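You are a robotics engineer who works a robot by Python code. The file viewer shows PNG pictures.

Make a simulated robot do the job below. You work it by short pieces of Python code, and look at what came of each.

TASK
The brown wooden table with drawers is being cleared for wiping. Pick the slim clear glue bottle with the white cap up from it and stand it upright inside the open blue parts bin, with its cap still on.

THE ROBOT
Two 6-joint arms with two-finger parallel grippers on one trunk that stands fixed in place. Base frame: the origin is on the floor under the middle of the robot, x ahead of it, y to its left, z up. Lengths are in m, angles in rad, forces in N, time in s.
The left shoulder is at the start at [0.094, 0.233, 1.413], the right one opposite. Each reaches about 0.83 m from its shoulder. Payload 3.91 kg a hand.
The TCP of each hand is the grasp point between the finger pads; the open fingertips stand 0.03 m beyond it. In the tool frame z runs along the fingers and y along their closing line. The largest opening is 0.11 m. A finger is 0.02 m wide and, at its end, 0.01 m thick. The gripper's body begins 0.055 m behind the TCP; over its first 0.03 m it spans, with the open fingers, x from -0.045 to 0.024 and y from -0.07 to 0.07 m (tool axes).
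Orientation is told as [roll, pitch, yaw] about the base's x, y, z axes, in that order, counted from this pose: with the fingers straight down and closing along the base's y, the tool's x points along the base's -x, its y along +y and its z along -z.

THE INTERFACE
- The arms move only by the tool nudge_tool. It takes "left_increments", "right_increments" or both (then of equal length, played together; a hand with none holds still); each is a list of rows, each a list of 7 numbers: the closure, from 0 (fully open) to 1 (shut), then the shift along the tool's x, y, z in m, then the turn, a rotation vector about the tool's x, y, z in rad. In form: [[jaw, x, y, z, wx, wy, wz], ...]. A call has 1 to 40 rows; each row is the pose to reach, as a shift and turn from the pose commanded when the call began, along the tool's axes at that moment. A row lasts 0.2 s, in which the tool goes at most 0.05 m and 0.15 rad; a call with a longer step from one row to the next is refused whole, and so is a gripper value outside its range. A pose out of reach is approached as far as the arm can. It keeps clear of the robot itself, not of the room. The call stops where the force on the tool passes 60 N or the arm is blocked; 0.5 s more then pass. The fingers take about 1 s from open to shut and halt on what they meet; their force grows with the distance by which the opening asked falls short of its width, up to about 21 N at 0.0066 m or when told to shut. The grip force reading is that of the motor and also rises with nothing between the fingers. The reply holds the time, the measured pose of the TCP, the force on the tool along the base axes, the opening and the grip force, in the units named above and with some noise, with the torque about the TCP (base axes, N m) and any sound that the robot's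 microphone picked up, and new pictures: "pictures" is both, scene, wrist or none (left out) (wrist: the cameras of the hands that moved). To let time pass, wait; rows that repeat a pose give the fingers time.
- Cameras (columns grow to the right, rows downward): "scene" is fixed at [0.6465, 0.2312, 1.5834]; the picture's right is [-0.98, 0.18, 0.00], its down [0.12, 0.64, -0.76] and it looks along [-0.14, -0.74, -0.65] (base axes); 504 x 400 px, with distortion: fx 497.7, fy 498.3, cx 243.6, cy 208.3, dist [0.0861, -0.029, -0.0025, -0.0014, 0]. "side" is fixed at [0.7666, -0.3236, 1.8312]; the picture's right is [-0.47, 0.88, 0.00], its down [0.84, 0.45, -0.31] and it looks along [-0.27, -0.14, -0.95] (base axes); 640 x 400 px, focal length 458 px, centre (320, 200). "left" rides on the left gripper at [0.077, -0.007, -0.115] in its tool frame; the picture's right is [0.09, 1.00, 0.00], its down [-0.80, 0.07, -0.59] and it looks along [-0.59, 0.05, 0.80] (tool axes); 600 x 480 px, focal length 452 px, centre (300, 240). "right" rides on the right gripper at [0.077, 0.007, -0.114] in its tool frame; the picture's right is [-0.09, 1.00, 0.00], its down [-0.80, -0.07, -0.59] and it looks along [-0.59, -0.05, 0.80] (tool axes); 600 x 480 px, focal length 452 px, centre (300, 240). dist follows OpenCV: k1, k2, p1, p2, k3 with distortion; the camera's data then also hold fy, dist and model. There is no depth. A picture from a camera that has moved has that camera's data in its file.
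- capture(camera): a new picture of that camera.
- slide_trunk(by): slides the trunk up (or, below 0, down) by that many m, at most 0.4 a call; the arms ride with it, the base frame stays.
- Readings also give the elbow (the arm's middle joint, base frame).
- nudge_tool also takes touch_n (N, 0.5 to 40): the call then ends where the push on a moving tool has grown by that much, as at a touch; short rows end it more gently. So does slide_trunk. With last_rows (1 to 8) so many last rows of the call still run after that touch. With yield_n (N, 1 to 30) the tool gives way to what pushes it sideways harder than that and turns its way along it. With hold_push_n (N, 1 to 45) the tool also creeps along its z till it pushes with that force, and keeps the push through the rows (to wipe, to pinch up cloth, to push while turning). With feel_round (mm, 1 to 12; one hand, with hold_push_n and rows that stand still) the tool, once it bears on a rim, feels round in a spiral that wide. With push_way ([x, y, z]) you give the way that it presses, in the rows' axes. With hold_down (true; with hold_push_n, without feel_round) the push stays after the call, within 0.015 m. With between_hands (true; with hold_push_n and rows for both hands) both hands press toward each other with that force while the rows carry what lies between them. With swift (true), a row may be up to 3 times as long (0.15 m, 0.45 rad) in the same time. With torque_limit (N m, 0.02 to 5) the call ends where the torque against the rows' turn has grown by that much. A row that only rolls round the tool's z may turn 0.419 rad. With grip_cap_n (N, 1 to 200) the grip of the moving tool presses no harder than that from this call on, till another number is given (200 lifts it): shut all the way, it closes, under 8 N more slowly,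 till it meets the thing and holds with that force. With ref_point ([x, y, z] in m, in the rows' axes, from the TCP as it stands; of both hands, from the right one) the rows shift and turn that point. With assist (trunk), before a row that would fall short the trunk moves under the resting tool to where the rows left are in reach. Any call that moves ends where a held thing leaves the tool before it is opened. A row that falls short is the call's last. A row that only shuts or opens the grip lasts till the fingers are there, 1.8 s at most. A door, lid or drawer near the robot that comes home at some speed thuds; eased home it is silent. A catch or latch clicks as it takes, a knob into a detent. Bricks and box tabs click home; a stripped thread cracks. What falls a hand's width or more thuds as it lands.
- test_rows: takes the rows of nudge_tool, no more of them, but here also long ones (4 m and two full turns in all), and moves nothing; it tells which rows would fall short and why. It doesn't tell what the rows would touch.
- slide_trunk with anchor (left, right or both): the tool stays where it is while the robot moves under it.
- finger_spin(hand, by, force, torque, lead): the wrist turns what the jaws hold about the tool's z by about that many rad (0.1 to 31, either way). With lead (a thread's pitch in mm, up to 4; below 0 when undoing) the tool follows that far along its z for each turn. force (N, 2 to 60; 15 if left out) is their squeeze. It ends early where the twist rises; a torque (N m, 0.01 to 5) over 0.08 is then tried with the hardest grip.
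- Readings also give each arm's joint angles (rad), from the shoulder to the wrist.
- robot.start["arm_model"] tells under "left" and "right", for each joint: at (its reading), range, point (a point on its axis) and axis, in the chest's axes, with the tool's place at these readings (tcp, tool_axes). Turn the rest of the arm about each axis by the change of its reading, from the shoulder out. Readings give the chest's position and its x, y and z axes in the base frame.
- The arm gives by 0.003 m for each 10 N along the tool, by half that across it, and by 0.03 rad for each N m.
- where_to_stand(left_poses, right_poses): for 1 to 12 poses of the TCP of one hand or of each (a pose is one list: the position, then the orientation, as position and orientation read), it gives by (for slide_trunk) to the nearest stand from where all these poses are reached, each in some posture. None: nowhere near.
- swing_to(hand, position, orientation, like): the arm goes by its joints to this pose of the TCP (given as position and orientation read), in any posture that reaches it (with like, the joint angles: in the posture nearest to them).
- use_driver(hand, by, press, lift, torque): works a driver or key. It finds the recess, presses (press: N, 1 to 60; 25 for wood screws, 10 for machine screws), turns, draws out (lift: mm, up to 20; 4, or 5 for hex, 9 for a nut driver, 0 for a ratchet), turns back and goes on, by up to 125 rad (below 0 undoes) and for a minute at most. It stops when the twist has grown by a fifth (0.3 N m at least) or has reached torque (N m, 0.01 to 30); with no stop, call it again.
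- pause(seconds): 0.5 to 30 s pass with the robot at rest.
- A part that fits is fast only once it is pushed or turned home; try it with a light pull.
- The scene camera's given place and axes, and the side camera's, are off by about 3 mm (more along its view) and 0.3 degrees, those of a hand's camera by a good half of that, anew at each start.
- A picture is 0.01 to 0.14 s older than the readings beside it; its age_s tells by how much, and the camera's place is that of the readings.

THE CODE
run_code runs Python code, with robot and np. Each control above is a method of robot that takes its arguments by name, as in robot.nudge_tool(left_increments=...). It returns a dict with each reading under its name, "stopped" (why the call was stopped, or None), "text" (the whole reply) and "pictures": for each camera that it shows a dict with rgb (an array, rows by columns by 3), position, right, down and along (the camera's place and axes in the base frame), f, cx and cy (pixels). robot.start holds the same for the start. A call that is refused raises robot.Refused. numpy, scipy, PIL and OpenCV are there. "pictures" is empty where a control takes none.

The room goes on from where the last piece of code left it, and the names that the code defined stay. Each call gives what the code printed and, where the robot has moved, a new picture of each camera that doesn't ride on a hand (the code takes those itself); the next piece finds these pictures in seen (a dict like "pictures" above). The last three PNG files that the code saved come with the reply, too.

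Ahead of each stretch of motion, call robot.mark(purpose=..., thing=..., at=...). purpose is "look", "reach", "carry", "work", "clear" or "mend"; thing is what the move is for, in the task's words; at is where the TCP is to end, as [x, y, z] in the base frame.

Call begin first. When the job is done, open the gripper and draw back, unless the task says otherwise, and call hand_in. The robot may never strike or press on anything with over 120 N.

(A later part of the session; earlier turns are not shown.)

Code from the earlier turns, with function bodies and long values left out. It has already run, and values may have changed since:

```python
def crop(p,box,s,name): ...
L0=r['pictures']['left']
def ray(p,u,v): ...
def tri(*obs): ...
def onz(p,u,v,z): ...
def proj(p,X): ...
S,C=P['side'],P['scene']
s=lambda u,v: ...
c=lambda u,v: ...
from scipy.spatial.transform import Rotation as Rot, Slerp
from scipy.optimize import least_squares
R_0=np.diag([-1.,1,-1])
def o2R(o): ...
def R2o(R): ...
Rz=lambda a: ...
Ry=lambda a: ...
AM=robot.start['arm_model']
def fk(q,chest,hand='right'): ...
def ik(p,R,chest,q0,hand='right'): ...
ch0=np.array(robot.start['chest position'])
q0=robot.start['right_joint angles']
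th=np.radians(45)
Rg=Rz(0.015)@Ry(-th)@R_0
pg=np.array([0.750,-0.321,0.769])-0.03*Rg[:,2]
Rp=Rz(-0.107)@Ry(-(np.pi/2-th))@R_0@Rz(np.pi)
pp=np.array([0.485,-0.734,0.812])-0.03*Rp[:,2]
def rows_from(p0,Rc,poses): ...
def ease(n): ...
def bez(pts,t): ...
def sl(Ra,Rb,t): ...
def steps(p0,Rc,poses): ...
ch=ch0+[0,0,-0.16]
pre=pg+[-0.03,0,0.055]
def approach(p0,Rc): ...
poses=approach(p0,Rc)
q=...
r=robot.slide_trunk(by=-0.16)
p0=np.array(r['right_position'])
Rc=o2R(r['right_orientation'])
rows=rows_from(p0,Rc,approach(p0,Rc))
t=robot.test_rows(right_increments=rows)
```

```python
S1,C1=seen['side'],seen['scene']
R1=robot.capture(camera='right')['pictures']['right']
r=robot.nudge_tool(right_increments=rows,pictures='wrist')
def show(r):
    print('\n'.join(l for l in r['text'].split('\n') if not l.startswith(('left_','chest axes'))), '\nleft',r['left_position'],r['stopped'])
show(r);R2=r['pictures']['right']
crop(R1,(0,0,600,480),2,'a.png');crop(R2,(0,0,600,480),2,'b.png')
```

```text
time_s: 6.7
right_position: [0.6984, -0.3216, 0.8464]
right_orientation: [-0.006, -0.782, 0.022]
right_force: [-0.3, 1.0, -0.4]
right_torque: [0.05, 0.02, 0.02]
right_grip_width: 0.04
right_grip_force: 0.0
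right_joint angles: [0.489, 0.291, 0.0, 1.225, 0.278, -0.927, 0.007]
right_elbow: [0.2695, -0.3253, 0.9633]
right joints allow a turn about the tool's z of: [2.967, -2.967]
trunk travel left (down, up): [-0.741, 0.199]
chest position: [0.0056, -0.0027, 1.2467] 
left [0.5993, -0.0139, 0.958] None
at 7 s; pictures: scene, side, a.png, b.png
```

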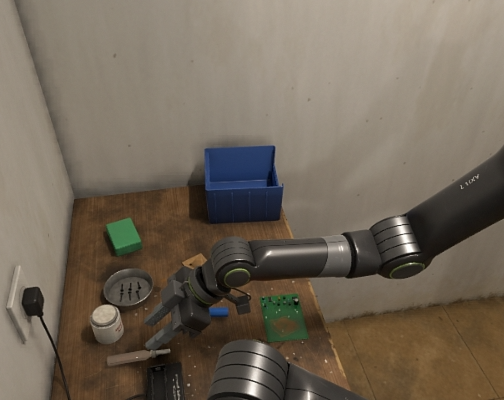

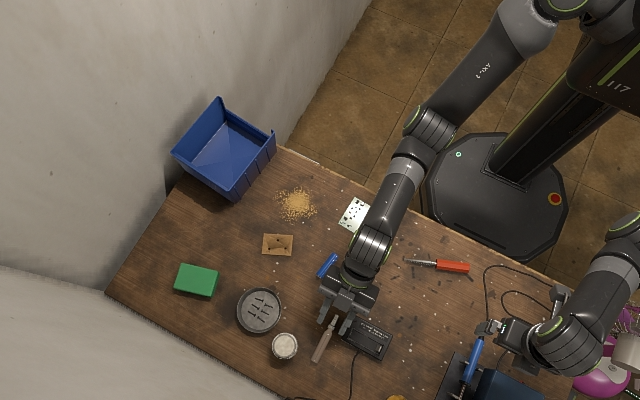

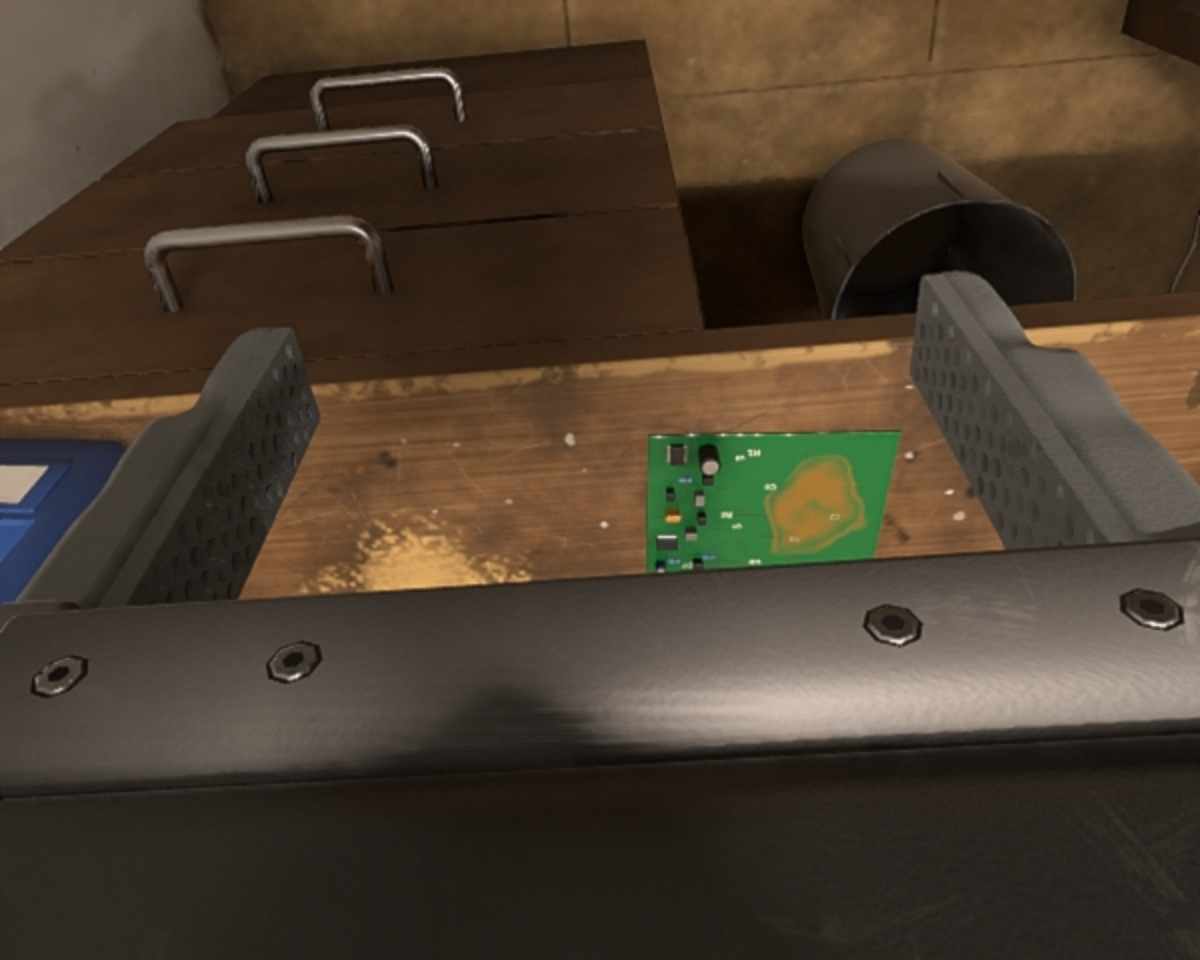

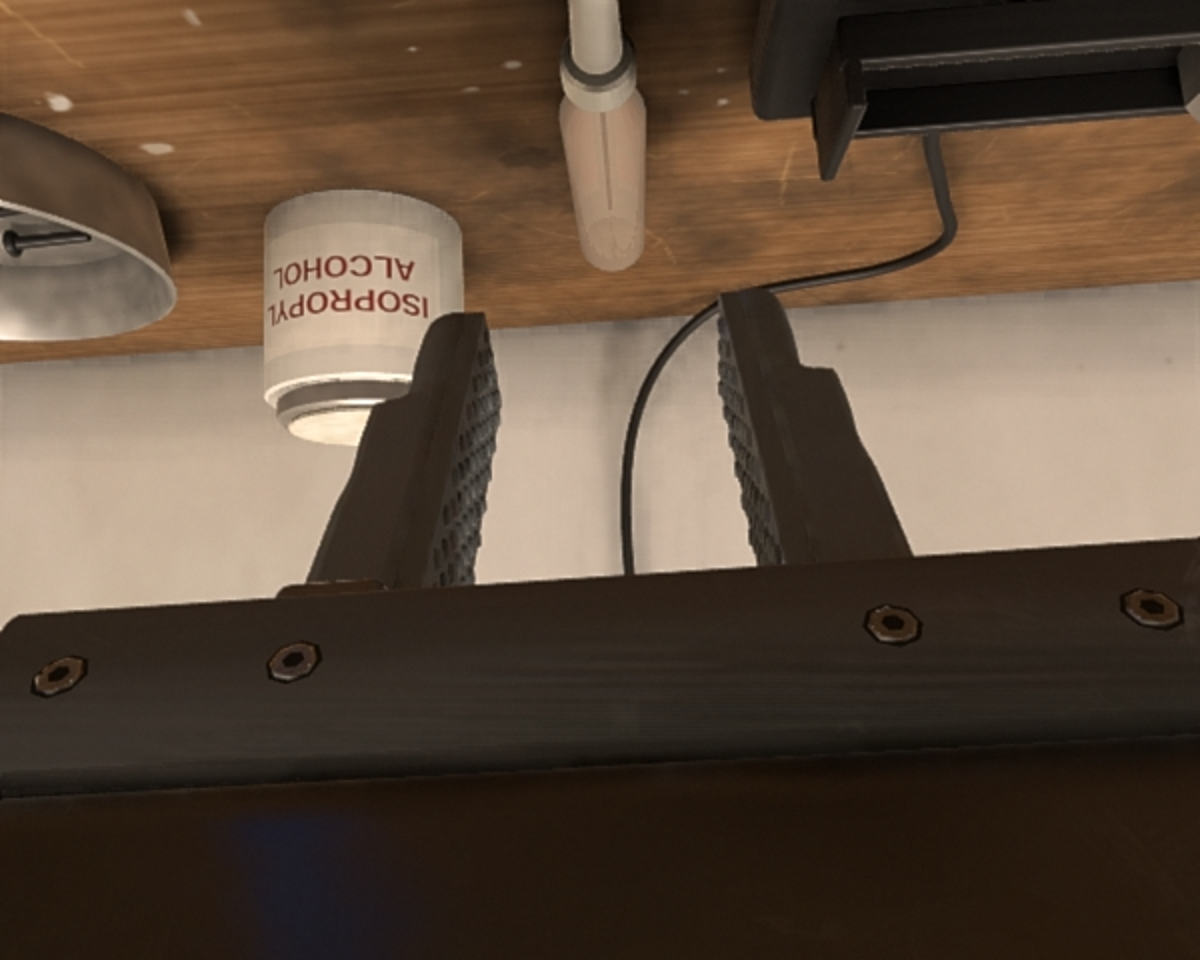

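```python
S2,C2=seen['side'],seen['scene']
rr=robot.capture(camera='right');R2=rr['pictures']['right'];print(R2['position'],R2['along'],rr.get('right_position'),rr.get('right_orientation'))
print('base',tri((S,314.4,361.9),(C,107.5,361.6),(R2,306,120.5)),tri((S,314.4,361.9),(R2,306,120.5)))
print('collar',tri((S,270+491/8,290+297/8),(C,80+588/8,300+425/8),(R2,299,34)))
print('speck',tri((S,270+120/8,290+142/8),(C,80+528/8,300+71/8),(R2,29.5,51)))
print('speck2',tri((S,270+117/8,290+223/8),(C,80+448/8,300+116/8),(R2,78.5,74.5)))
print('speck3',tri((S,270+524/8,290+443/8),(C,80+463/8,300+575/8),(R2,361.7,51)))
print('speck4',tri((S,270+415/8,290+302/8),(C,80+545/8,300+391/8),(R2,256.3,32.5)))
for z in (0.765,0.767,0.769,0.771): print(z,onz(R2,306,120.5,z),onz(R2,299,34,z),onz(R2,280,62,z),onz(R2,323.5,60,z),onz(R2,290.5,120,z),onz(R2,322,118,z))
pc=np.array(r['right_position']);Rc=o2R(r['right_orientation'])
for sy in (-1,1):
    for sx in (1,-1): print(sy,sx,2*proj(R2,pc+Rc@[sx*.01,sy*.02,.03]))
crop(S2,(290,220,420,370),7,'a.png');crop(C2,(100,220,280,400),6,'b.png');crop(R2,(220,0,420,180),5,'c.png')
```

```text
[ 0.5626 -0.3174  0.8723] [ 0.9876 -0.038  -0.1525] None None
base (array([ 0.7978, -0.3197,  0.7698]), [0.0019586677987342206, 0.0020496391039076006, 0.00037082385162295916]) (array([ 0.7998, -0.3196,  0.7691]), [0.00020492196710751077, 0.0002049219671075553])
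collar (array([ 0.7152, -0.3201,  0.7718]), [0.0023093380226107425, 0.002391075207011762, 0.0008816654477827972])
speck (array([ 0.727 , -0.4323,  0.7618]), [0.002471427123529991, 0.0031553039624309938, 0.0027060346164284868])
speck2 (array([ 0.7469, -0.4221,  0.762 ]), [0.0024492039672683727, 0.0028879863630014266, 0.0023131602030829206])
speck3 (array([ 0.7453, -0.2936,  0.7622]), [0.002307230900415046, 0.0023751304889886517, 0.0009367248830394664])
speck4 (array([ 0.7259, -0.3377,  0.7625]), [0.00275043287539011, 0.0027554500725975543, 0.0014955014207661615])
0.765 [ 0.8092 -0.3195  0.765 ] [ 0.7263 -0.3194  0.765 ] [ 0.7454 -0.3287  0.765 ] [ 0.7466 -0.3097  0.765 ] [ 0.807  -0.3283  0.765 ] [ 0.8074 -0.3103  0.765 ]
0.767 [ 0.8046 -0.3195  0.767 ] [ 0.7232 -0.3194  0.767 ] [ 0.742  -0.3285  0.767 ] [ 0.7431 -0.3098  0.767 ] [ 0.8024 -0.3281  0.767 ] [ 0.8028 -0.3104  0.767 ]
0.769 [ 0.8    -0.3194  0.769 ] [ 0.7202 -0.3194  0.769 ] [ 0.7386 -0.3283  0.769 ] [ 0.7397 -0.31    0.769 ] [ 0.7979 -0.3279  0.769 ] [ 0.7983 -0.3106  0.769 ]
0.771 [ 0.7954 -0.3194  0.771 ] [ 0.7171 -0.3193  0.771 ] [ 0.7352 -0.3281  0.771 ] [ 0.7363 -0.3101  0.771 ] [ 0.7933 -0.3277  0.771 ] [ 0.7937 -0.3107  0.771 ]
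-1 1 [485.3682 311.4855]
-1 -1 [502.8557 408.7136]
1 1 [715.5437 292.8469]
1 -1 [716.9448 392.6733]
at 7 s; pictures: a.png, b.png, c.png
```

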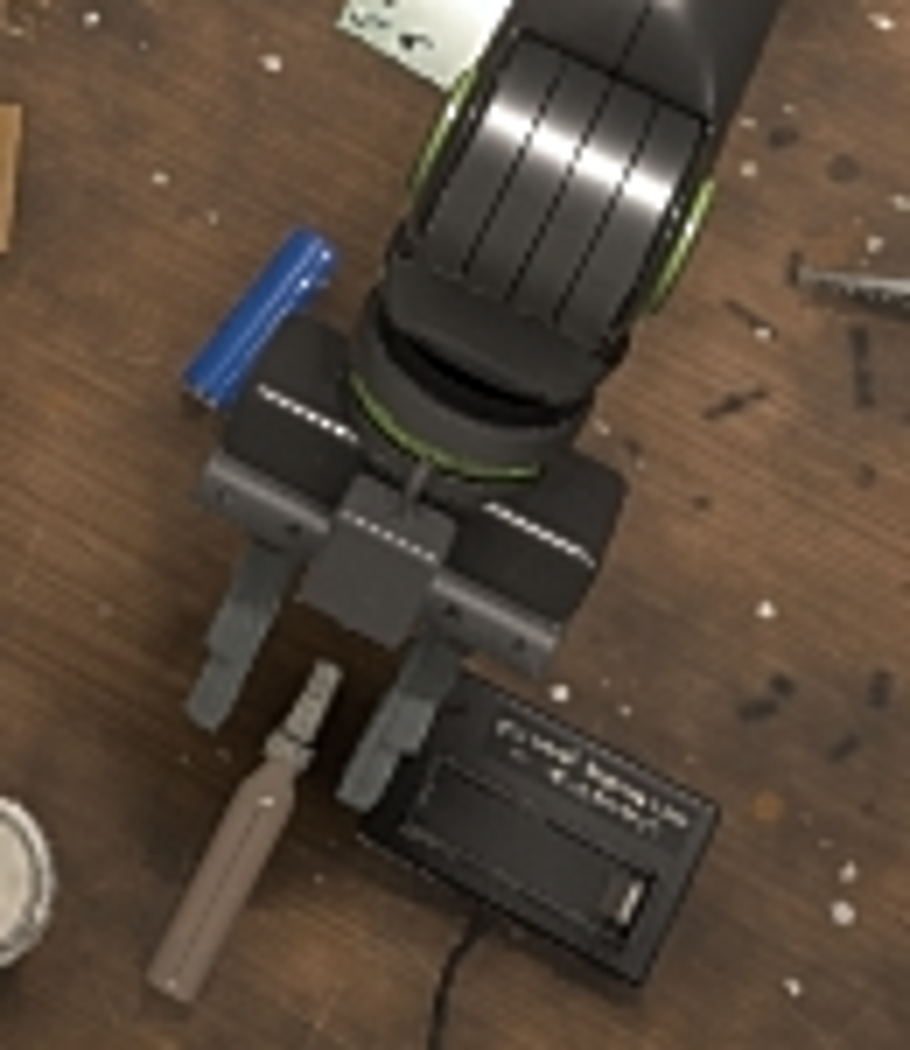

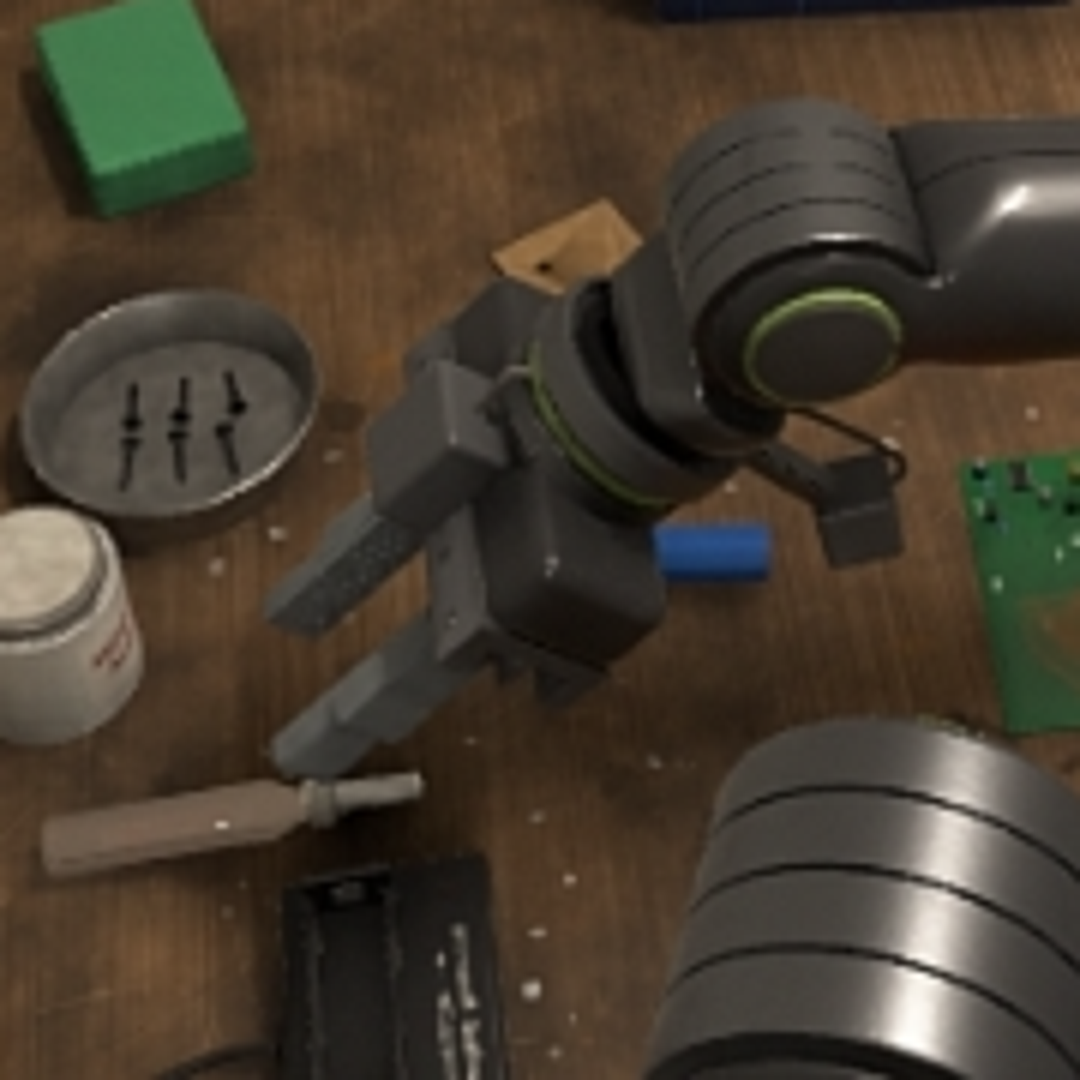

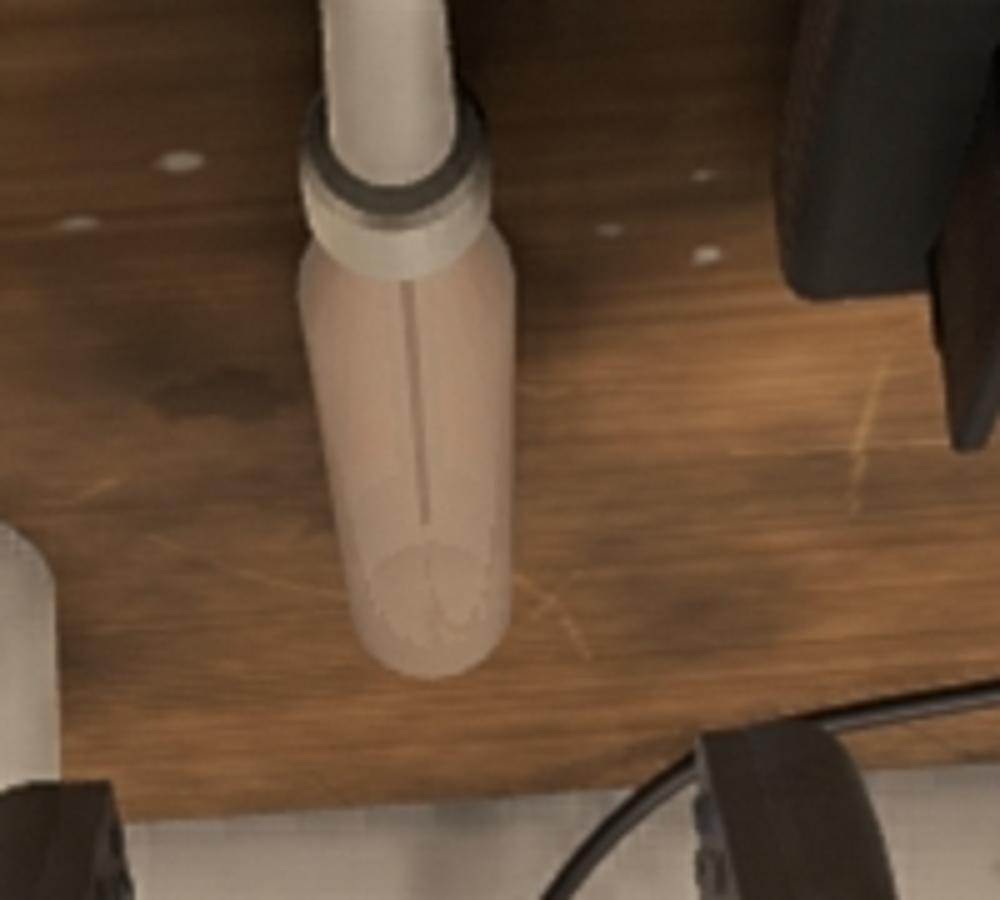

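```python
Rg=Ry(-th)@R_0; pg=np.array([0.753,-0.3195,0.7698])-0.03*Rg[:,2]
robot.mark(purpose='reach',thing='glue bottle',at=[float(x) for x in pg])
poses=[(bez([pc,pg+[-0.004,0,0.025],pg],t),sl(Rc,Rg,t),0.73) for t in np.arange(1,11)/10]
r=robot.nudge_tool(right_increments=rows_from(pc,Rc,poses),touch_n=5,pictures='wrist');show(r)
R3=r['pictures']['right'];crop(R3,(0,0,600,480),2,'a.png');print(pg)
```

```text
time_s: 9.8
right_position: [0.7305, -0.3191, 0.7893]
right_orientation: [-0.002, -0.787, 0.001]
right_force: [0.3, 0.1, -0.5]
right_torque: [-0.01, -0.03, -0.04]
right_grip_width: 0.0299
right_grip_force: 0.1
right_joint angles: [0.609, 0.253, 0.0, 0.834, 0.288, -0.656, -0.052]
right_elbow: [0.3047, -0.3014, 0.9825]
right joints allow a turn about the tool's z of: [2.967, -2.967]
trunk travel left (down, up): [-0.741, 0.199]
chest position: [0.006, -0.0026, 1.2467] 
left [0.5995, -0.0138, 0.9579] None
[ 0.7318 -0.3195  0.791 ]
at 10 s; pictures: scene, side, a.png
```

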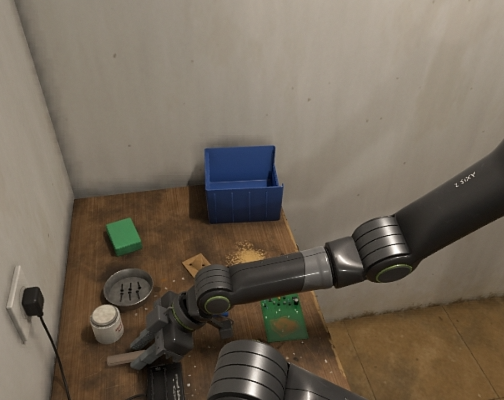

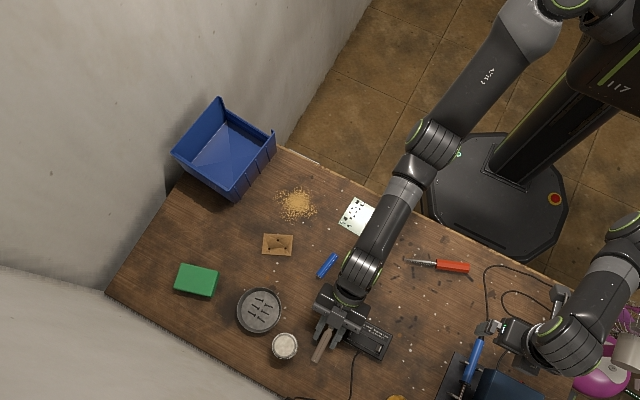

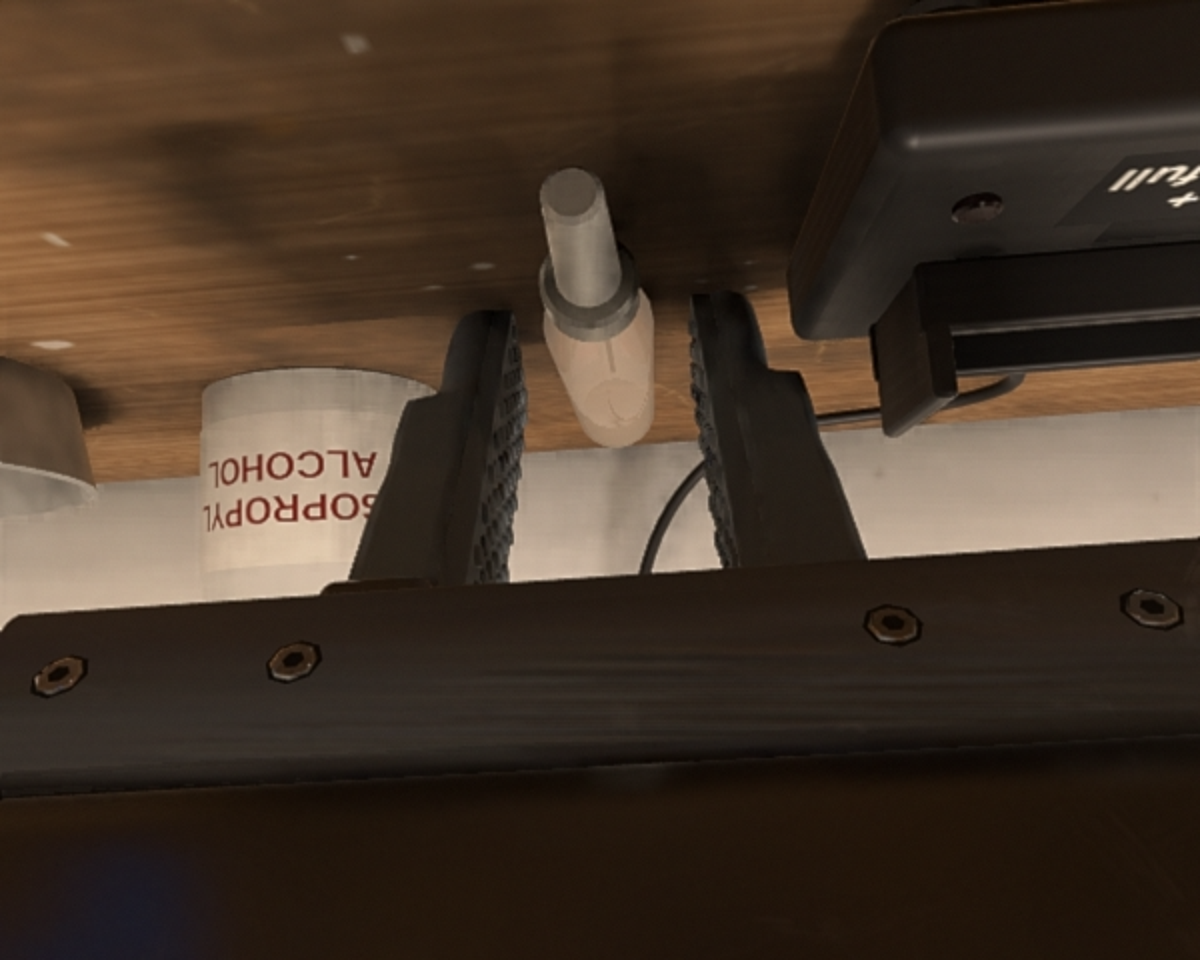

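```python
r=robot.nudge_tool(right_increments=[[1,0,0,0,0,0,0]],grip_cap_n=12,pictures='wrist');show(r)
R4=r['pictures']['right'];crop(R4,(180,40,420,280),4,'a.png')
pc=np.array(r['right_position']);Rc=o2R(r['right_orientation']);pG,RG=pc.copy(),Rc.copy()
print('tip',tri((S,337.25,314.75),(C,170.25,350.5),(R3,285.5,96)))
print('base',tri((S,314.4,361.9),(C,107.5,361.6),(R3,307.5,204.5)))
print('specks',tri((R2,256.3,32.5),(R3,241.5,133)),tri((R2,78.5,74.5),(R3,26,172.5)))
```

```text
time_s: 11.9
right_position: [0.7307, -0.3214, 0.7906]
right_orientation: [0.004, -0.787, -0.005]
right_force: [0.5, -0.4, 0.1]
right_mean force: [0.01, 0.32, 0.02]
right_torque: [0.01, 0.02, 0.01]
right_grip_width: 0.0172
right_grip_force: 12.5
right_joint angles: [0.611, 0.255, 0.0, 0.831, 0.3, -0.654, -0.058]
right_elbow: [0.308, -0.3044, 0.9835]
right joints allow a turn about the tool's z of: [2.967, -2.967]
trunk travel left (down, up): [-0.741, 0.199]
chest position: [0.006, -0.0027, 1.2467] 
left [0.5995, -0.0138, 0.9579] None
tip (array([ 0.6849, -0.3206,  0.7709]), [0.0026427446368620703, 0.002788379293254319, 0.0009152721918269755])
base (array([ 0.7979, -0.3202,  0.7689]), [0.0019623067334507273, 0.0019663196197710156, 0.0001634854931117122])
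specks (array([ 0.7295, -0.337 ,  0.7606]), [0.0003532243904859193, 0.000353224390485853]) (array([ 0.7509, -0.4217,  0.7602]), [3.8610177740373524e-05, 3.86101777402076e-05])
at 12 s; pictures: scene, side, a.png
```

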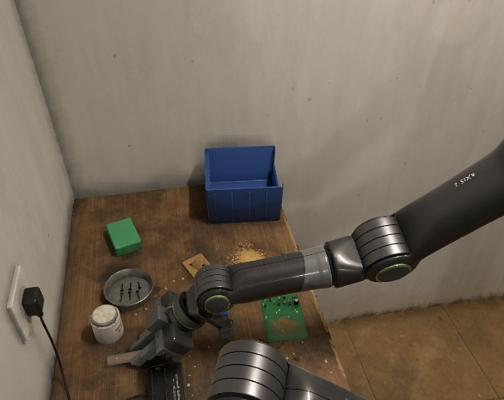

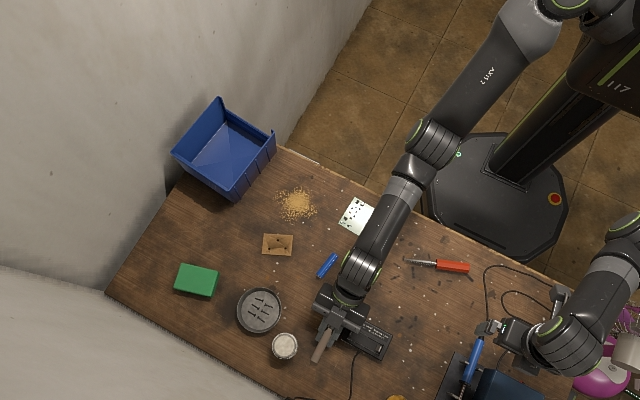

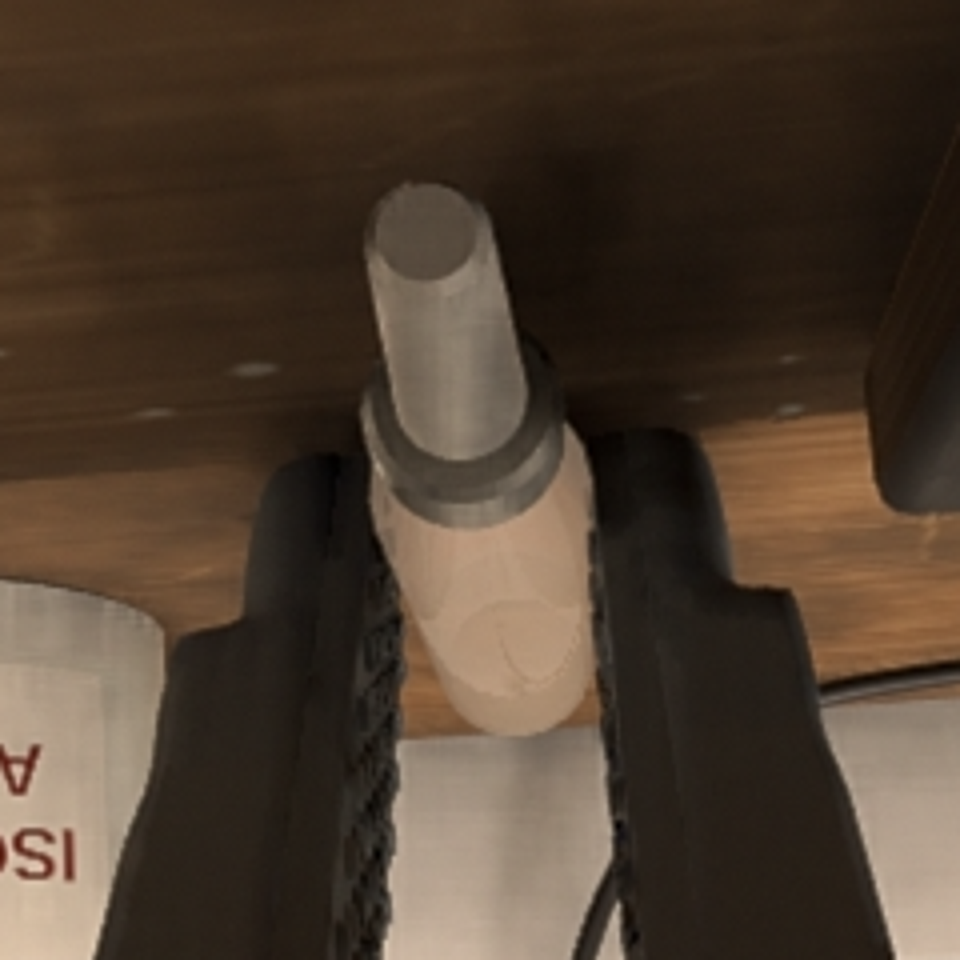

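```python
cor=np.array([onz(*s(u,v),0.871) for u,v in ((84,538),(545,848),(465,88),(918,378))]);print(cor,cor.mean(0))
base_t=Rg.T@np.array([0.0684,0,-0.021]);up_t=Rg.T@np.array([-1.,0,0])
Rp=Rz(-0.107)@Rg@Rz(np.pi);print(Rp@up_t)
tgt=np.array([0.488,-0.732,0.763]);pp=tgt-Rp@base_t;hov=pp+[0,0,0.105];print(pp,hov)
N=34
def trap(t,a=0.2):
    t=min(max(t,0),1);v=1/(1-a)
    return v*t*t/(2*a) if t<a else (1-v*(1-t)**2/(2*a) if t>1-a else v*(t-a/2))
poses=[]
for i in range(1,N+1):
    t=trap(i/N,0.15);w=trap((i-4)/(N-7))
    p=bez([pc,pc+[-0.01,0,0.16],[0.66,-0.40,1.0],[0.52,-0.62,1.0],hov+[0,0,0.10],hov],t)
    poses.append((p,Rz(-0.107*w)@sl(Rc,Rg,w)@Rz(np.pi*w),1))
print(steps(pc,Rc,poses))
q=r['right_joint angles'];ch=np.array(r['chest position'])
for p,R,j in poses:
    q,e=ik(p,R,ch,q);pts=fk(q,ch)[2];print(p,q.round(2),round(e,4),'base',(p+R@base_t).round(3),'elb',pts[3].round(2))
rows=rows_from(pc,Rc,poses)
print(robot.test_rows(right_increments=rows)['text'])
```

```text
[[ 0.553  -0.8228  0.871 ]
 [ 0.5712 -0.6579  0.871 ]
 [ 0.3784 -0.8037  0.871 ]
 [ 0.3979 -0.6377  0.871 ]] [ 0.4751 -0.7305  0.871 ]
[-0.  0.  1.]
[ 0.4671 -0.7298  0.8314] [ 0.4671 -0.7298  0.9364]
(np.float64(0.026808155313696624), 0.1488242074200968)
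[ 0.7305 -0.3214  0.7933] [ 0.62  0.26  0.    0.8   0.31 -0.65 -0.07] 0.0 base [ 0.799 -0.321  0.772] elb [ 0.31 -0.3   0.99]
[ 0.7299 -0.3215  0.8013] [ 0.61  0.26  0.    0.84  0.31 -0.68 -0.06] 0.0 base [ 0.798 -0.322  0.78 ] elb [ 0.31 -0.31  0.99]
[ 0.7287 -0.3221  0.814 ] [ 0.6   0.27  0.    0.91  0.3  -0.73 -0.04] 0.0 base [ 0.797 -0.322  0.793] elb [ 0.31 -0.31  0.98]
[ 0.7265 -0.3238  0.8309] [ 0.59  0.28  0.    0.99  0.29 -0.79 -0.02] 0.0 base [ 0.795 -0.324  0.81 ] elb [ 0.3  -0.31  0.98]
[ 0.7227 -0.3274  0.8509] [ 0.58  0.3   0.    1.07  0.3  -0.87  0.01] 0.0 base [ 0.791 -0.328  0.83 ] elb [ 0.3  -0.32  0.98]
[ 0.7172 -0.3334  0.8714] [ 0.56  0.32  0.    1.16  0.31 -0.94  0.07] 0.0 base [ 0.786 -0.335  0.85 ] elb [ 0.29 -0.33  0.98]
[ 0.7105 -0.3415  0.8898] [ 0.55  0.35  0.    1.24  0.33 -1.    0.15] 0.0 base [ 0.779 -0.346  0.869] elb [ 0.29 -0.34  0.98]
[ 0.7025 -0.3517  0.9063] [ 0.53  0.39  0.    1.3   0.35 -1.05  0.26] 0.0 base [ 0.77  -0.359  0.885] elb [ 0.28 -0.35  0.98]
[ 0.6933 -0.3639  0.921 ] [ 0.52  0.43  0.    1.36  0.39 -1.1   0.4 ] 0.0 base [ 0.76  -0.376  0.899] elb [ 0.28 -0.37  0.98]
[ 0.6831 -0.3781  0.934 ] [ 0.5   0.48  0.    1.42  0.42 -1.13  0.56] 0.0 base [ 0.749 -0.395  0.91 ] elb [ 0.27 -0.38  0.99]
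[ 0.6719 -0.394   0.9455] [ 0.47  0.53  0.    1.46  0.47 -1.15  0.72] 0.0 base [ 0.735 -0.415  0.92 ] elb [ 0.26 -0.4   0.99]
[ 0.6598 -0.4115  0.9557] [ 0.45  0.59  0.    1.51  0.52 -1.17  0.88] 0.0 base [ 0.721 -0.437  0.928] elb [ 0.25 -0.42  1.  ]
[ 0.647  -0.4305  0.9646] [ 0.42  0.66  0.    1.54  0.58 -1.17  1.04] 0.0 base [ 0.705 -0.459  0.934] elb [ 0.24 -0.44  1.01]
[ 0.6337 -0.4506  0.9723] [ 0.39  0.73  0.    1.56  0.64 -1.16  1.2 ] 0.0 base [ 0.689 -0.482  0.939] elb [ 0.22 -0.46  1.02]
[ 0.6199 -0.4717  0.9789] [ 0.35  0.8   0.    1.58  0.71 -1.14  1.35] 0.0 base [ 0.672 -0.505  0.943] elb [ 0.21 -0.48  1.03]
[ 0.6059 -0.4936  0.9846] [ 0.31  0.88  0.    1.59  0.78 -1.1   1.5 ] 0.0 base [ 0.654 -0.529  0.945] elb [ 0.19 -0.5   1.04]
[ 0.5918 -0.5158  0.9894] [ 0.26  0.95  0.    1.59  0.86 -1.06  1.65] 0.0 base [ 0.636 -0.552  0.946] elb [ 0.17 -0.52  1.06]
[ 0.5777 -0.5383  0.9934] [ 0.21  1.03  0.    1.58  0.94 -1.    1.78] 0.0 base [ 0.619 -0.574  0.947] elb [ 0.16 -0.53  1.08]
[ 0.5639 -0.5607  0.9965] [ 0.16  1.1   0.    1.56  1.02 -0.94  1.91] 0.0 base [ 0.601 -0.596  0.947] elb [ 0.14 -0.54  1.09]
[ 0.5506 -0.5827  0.9988] [ 0.11  1.17  0.    1.54  1.11 -0.88  2.02] 0.0 base [ 0.585 -0.616  0.946] elb [ 0.13 -0.56  1.11]
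[ 0.5377 -0.6041  1.0002] [ 0.06  1.22  0.    1.51  1.2  -0.82  2.12] 0.0 base [ 0.569 -0.636  0.944] elb [ 0.11 -0.56  1.13]
[ 0.5256 -0.6245  1.0007] [ 0.02  1.27  0.    1.47  1.29 -0.77  2.2 ] 0.0 base [ 0.554 -0.653  0.942] elb [ 0.1  -0.57  1.14]
[ 0.5144 -0.6438  1.0003] [-0.02  1.31  0.    1.43  1.38 -0.73  2.28] 0.0 base [ 0.54  -0.669  0.939] elb [ 0.1  -0.57  1.16]
[ 0.5041 -0.6617  0.9989] [-0.06  1.34  0.    1.38  1.47 -0.7   2.35] 0.0 base [ 0.528 -0.683  0.935] elb [ 0.09 -0.57  1.17]
[ 0.495  -0.6778  0.9962] [-0.08  1.35  0.    1.34  1.55 -0.68  2.41] 0.0 base [ 0.517 -0.695  0.93 ] elb [ 0.09 -0.58  1.17]
[ 0.487  -0.6922  0.9922] [-0.09  1.36  0.    1.29  1.62 -0.66  2.48] 0.0 base [ 0.508 -0.705  0.925] elb [ 0.09 -0.58  1.17]
[ 0.4804 -0.7044  0.9867] [-0.1   1.35  0.    1.25  1.68 -0.66  2.53] 0.0 base [ 0.501 -0.714  0.919] elb [ 0.08 -0.58  1.17]
[ 0.475  -0.7143  0.9793] [-0.09  1.34  0.    1.2   1.71 -0.66  2.56] 0.0 base [ 0.496 -0.721  0.911] elb [ 0.08 -0.58  1.17]
[ 0.4711 -0.7219  0.97  ] [-0.08  1.32  0.    1.16  1.73 -0.67  2.57] 0.0 base [ 0.492 -0.726  0.902] elb [ 0.09 -0.57  1.16]
[ 0.4687 -0.7265  0.9598] [-0.07  1.29  0.    1.13  1.74 -0.67  2.57] 0.0 base [ 0.49  -0.729  0.891] elb [ 0.09 -0.57  1.15]
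[ 0.4676 -0.7287  0.9504] [-0.06  1.27  0.    1.1   1.74 -0.68  2.55] 0.0 base [ 0.489 -0.731  0.882] elb [ 0.09 -0.57  1.14]
[ 0.4672 -0.7296  0.9429] [-0.05  1.25  0.    1.09  1.73 -0.68  2.53] 0.0 base [ 0.488 -0.732  0.875] elb [ 0.09 -0.57  1.14]
[ 0.4671 -0.7297  0.9381] [-0.04  1.24  0.    1.08  1.73 -0.68  2.52] 0.0 base [ 0.488 -0.732  0.87 ] elb [ 0.09 -0.57  1.13]
[ 0.4671 -0.7298  0.9364] [-0.04  1.24  0.    1.07  1.73 -0.68  2.52] 0.0 base [ 0.488 -0.732  0.868] elb [ 0.09 -0.57  1.13]
right hand would fall short: row 29, 30, 31, 32, 33, 34 (row 29: joint 6 at its end (1 is at the shoulder); short by 0.003 m and 0.646 rad; another posture of the arm reaches the last pose; with assist the robot looks for a place from which the rows are in reach)
at 12 s; pictures: scene, side
```

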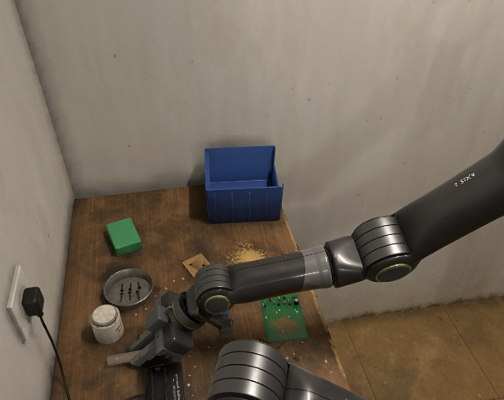

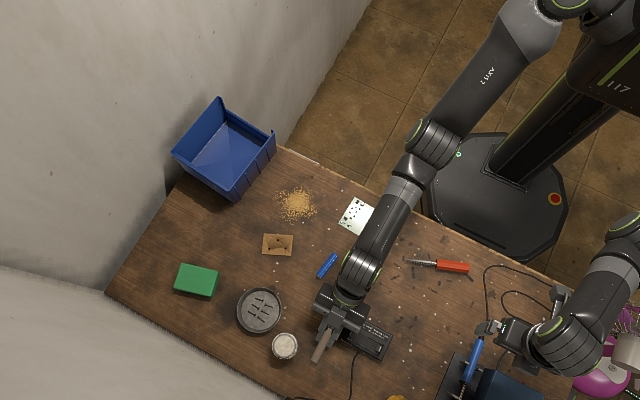

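```python
print(np.array(rows)[26:31,4:])
def rows_from(p0,Rc,poses):
    out=[];prev=np.zeros(3)
    for p,R,j in poses:
        v=Rot.from_matrix(Rc.T@R).as_rotvec();n=np.linalg.norm(v)
        if n>1:
            alt=v*(1-2*np.pi/n)
            if np.linalg.norm(alt-prev)<np.linalg.norm(v-prev): v=alt
        prev=v;out.append([float(j)]+list(map(float,Rc.T@(p-p0)))+list(map(float,v)))
    return out
rows=rows_from(pc,Rc,poses);print(np.array(rows)[26:31,4:],np.linalg.norm(np.diff(np.array(rows)[:,4:],axis=0),axis=1).max())
print(robot.test_rows(right_increments=rows_from(pc,Rc,poses+[(pp,Rp,1)]))['text'])
```

```text
[[ 0.0135 -0.1056  2.9915]
 [ 0.009  -0.1128  3.0877]
 [-0.0054  0.1168 -3.1224]
 [-0.003   0.1169 -3.0811]
 [-0.0022  0.1169 -3.0673]]
[[ 0.0135 -0.1056  2.9915]
 [ 0.009  -0.1128  3.0877]
 [ 0.0054 -0.1181  3.1564]
 [ 0.0031 -0.1213  3.1976]
 [ 0.0023 -0.1224  3.2113]] 0.14890057158744233
every row is in reach
at 12 s; pictures: scene, side
```

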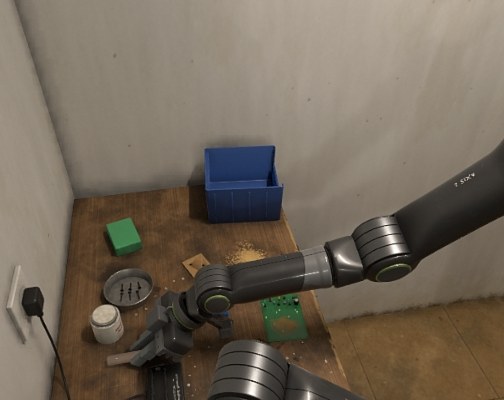

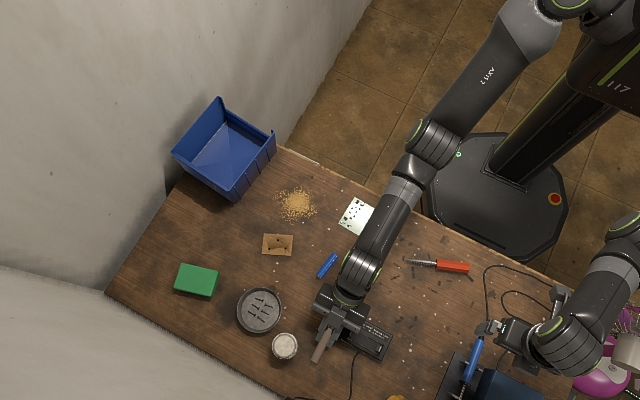

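```python
robot.mark(purpose='carry',thing='glue bottle',at=[float(x) for x in pp])
r=robot.nudge_tool(right_increments=rows,pictures='wrist');show(r)
R5=r['pictures']['right'];crop(R5,(0,0,600,480),2,'a.png')
pc=np.array(r['right_position']);Rc=o2R(r['right_orientation']);print('up',Rc@up_t,'base',pc+Rc@base_t)
S5=robot.capture(camera='side')['pictures']['side'];C5=robot.capture(camera='scene')['pictures']['scene']
crop(S5,(150,60,290,210),7,'b.png');crop(C5,(180,90,320,230),7,'c.png')
```

```text
time_s: 19.5
right_position: [0.4662, -0.7285, 0.935]
right_orientation: [0.001, 0.788, 3.036]
right_force: [0.1, -0.5, -0.6]
right_torque: [-0.01, -0.05, 0.0]
right_grip_width: 0.0172
right_grip_force: 12.6
right_joint angles: [-0.082, 1.258, 0.0, 1.122, 1.733, -0.646, 2.553]
right_elbow: [0.0844, -0.5671, 1.1407]
right joints allow a turn about the tool's z of: [0.349, -5.585]
trunk travel left (down, up): [-0.741, 0.199]
chest position: [0.0036, -0.0034, 1.2456] 
left [0.5993, -0.0138, 0.9579] None
up [-0.0025  0.001   1.    ] base [ 0.4873 -0.7308  0.8667]
at 20 s; pictures: scene, side, a.png, b.png, c.png
```

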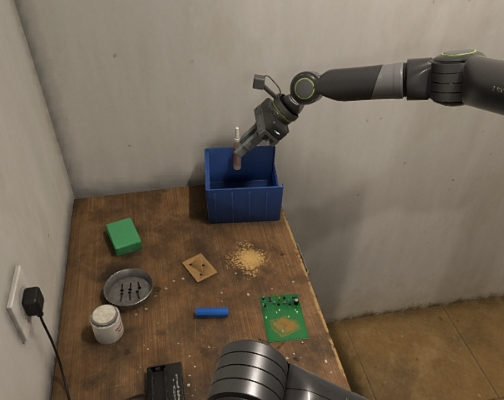

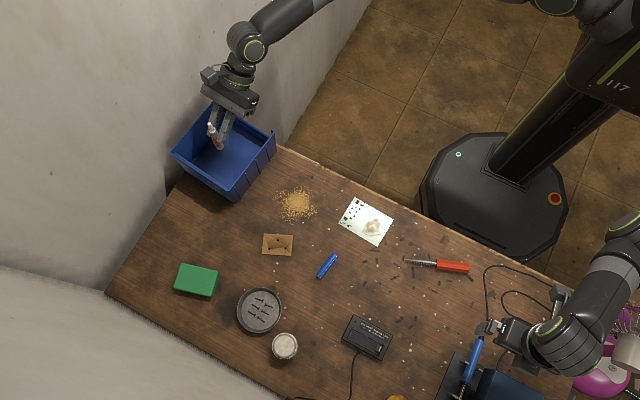

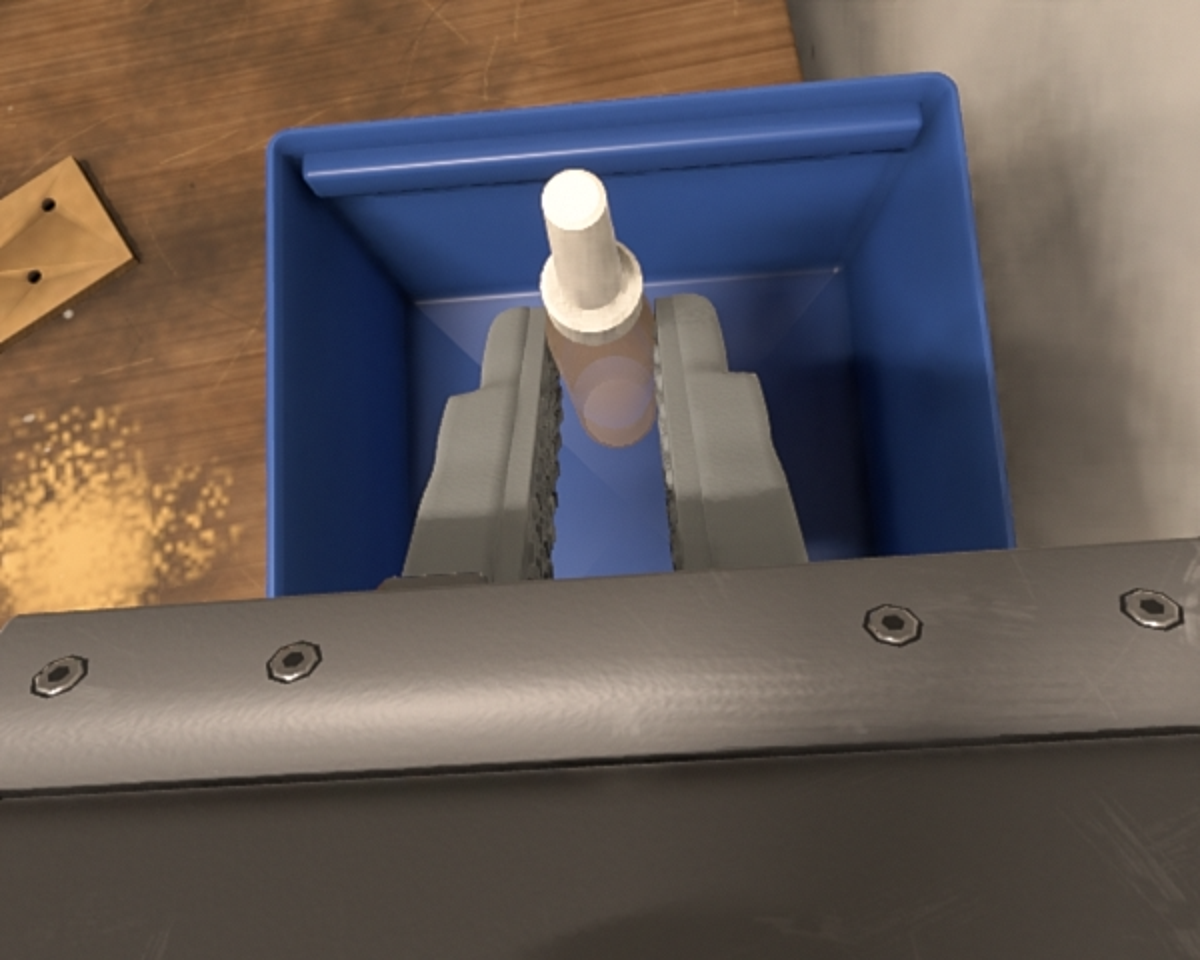

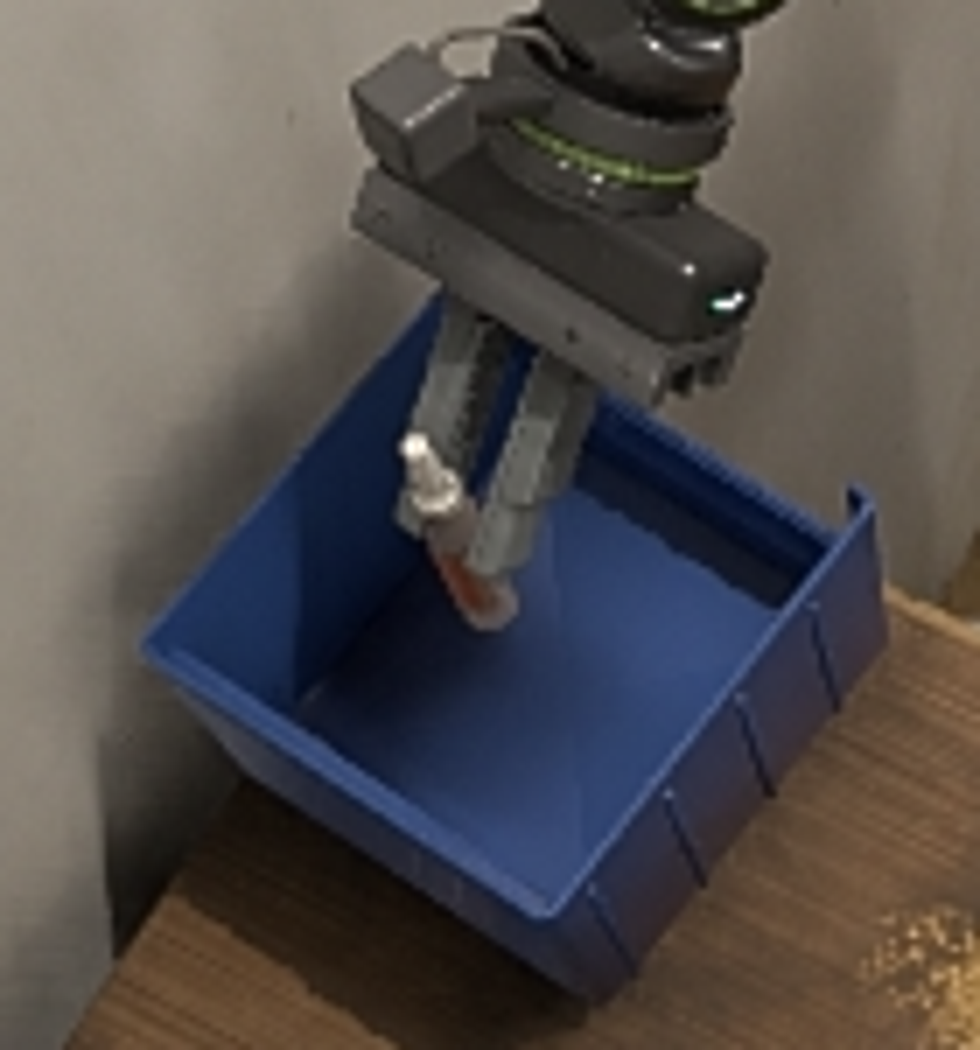

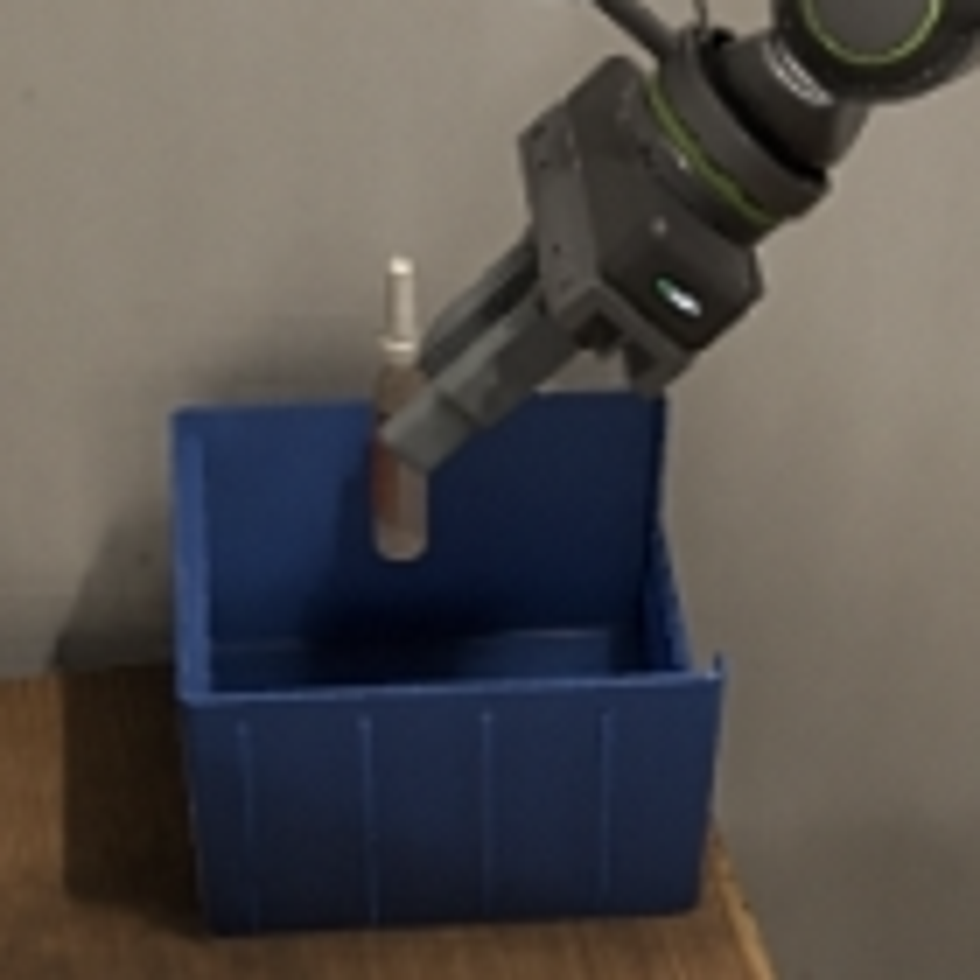

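```python
tp,e1=tri((S5,150+414/7,60+446/7),(C5,180+400/7,90+263/7));bs,e2=tri((S5,150+491/7,60+606/7),(C5,180+401/7,90+545/7))
print(tp,bs,(tp-bs)/np.linalg.norm(tp-bs),e1,e2)
Rb=Rz(-0.107)
for n,(u,v) in dict(bl=(136,66),br=(476,37),l=(136,295),r=(505,270)).items():
    p=onz(R5,u,v,0.871);print(n,p,Rb.T@(p-pc))
for n,(u,v) in dict(fl=(206,151),fr=(421,134)).items():
    p=onz(R5,u,v,0.764);print(n,p,Rb.T@(p-pc))
print((cor-pc)@Rb)
```

```text
[ 0.4833 -0.7316  0.9807] [ 0.4839 -0.7321  0.8681] [-0.0052  0.004   1.    ] [0.00305476292770765, 0.003054762927707717] [0.003017417112463802, 0.0030174171124637043]
bl [ 0.57   -0.6603  0.871 ] [ 0.0959  0.0789 -0.064 ]
br [ 0.5515 -0.8224  0.871 ] [ 0.0948 -0.0843 -0.064 ]
l [ 0.4595 -0.6478  0.871 ] [-0.0153  0.0795 -0.064 ]
r [ 0.4426 -0.8101  0.871 ] [-0.0148 -0.0836 -0.064 ]
fl [ 0.564  -0.6652  0.764 ] [ 0.0905  0.0734 -0.171 ]
fr [ 0.5473 -0.8174  0.764 ] [ 0.0901 -0.0797 -0.171 ]
[[ 0.0963 -0.0845 -0.064 ]
 [ 0.0968  0.0814 -0.064 ]
 [-0.0793 -0.0842 -0.064 ]
 [-0.0776  0.0829 -0.064 ]]
at 20 s; pictures: none, as the robot has not moved
```

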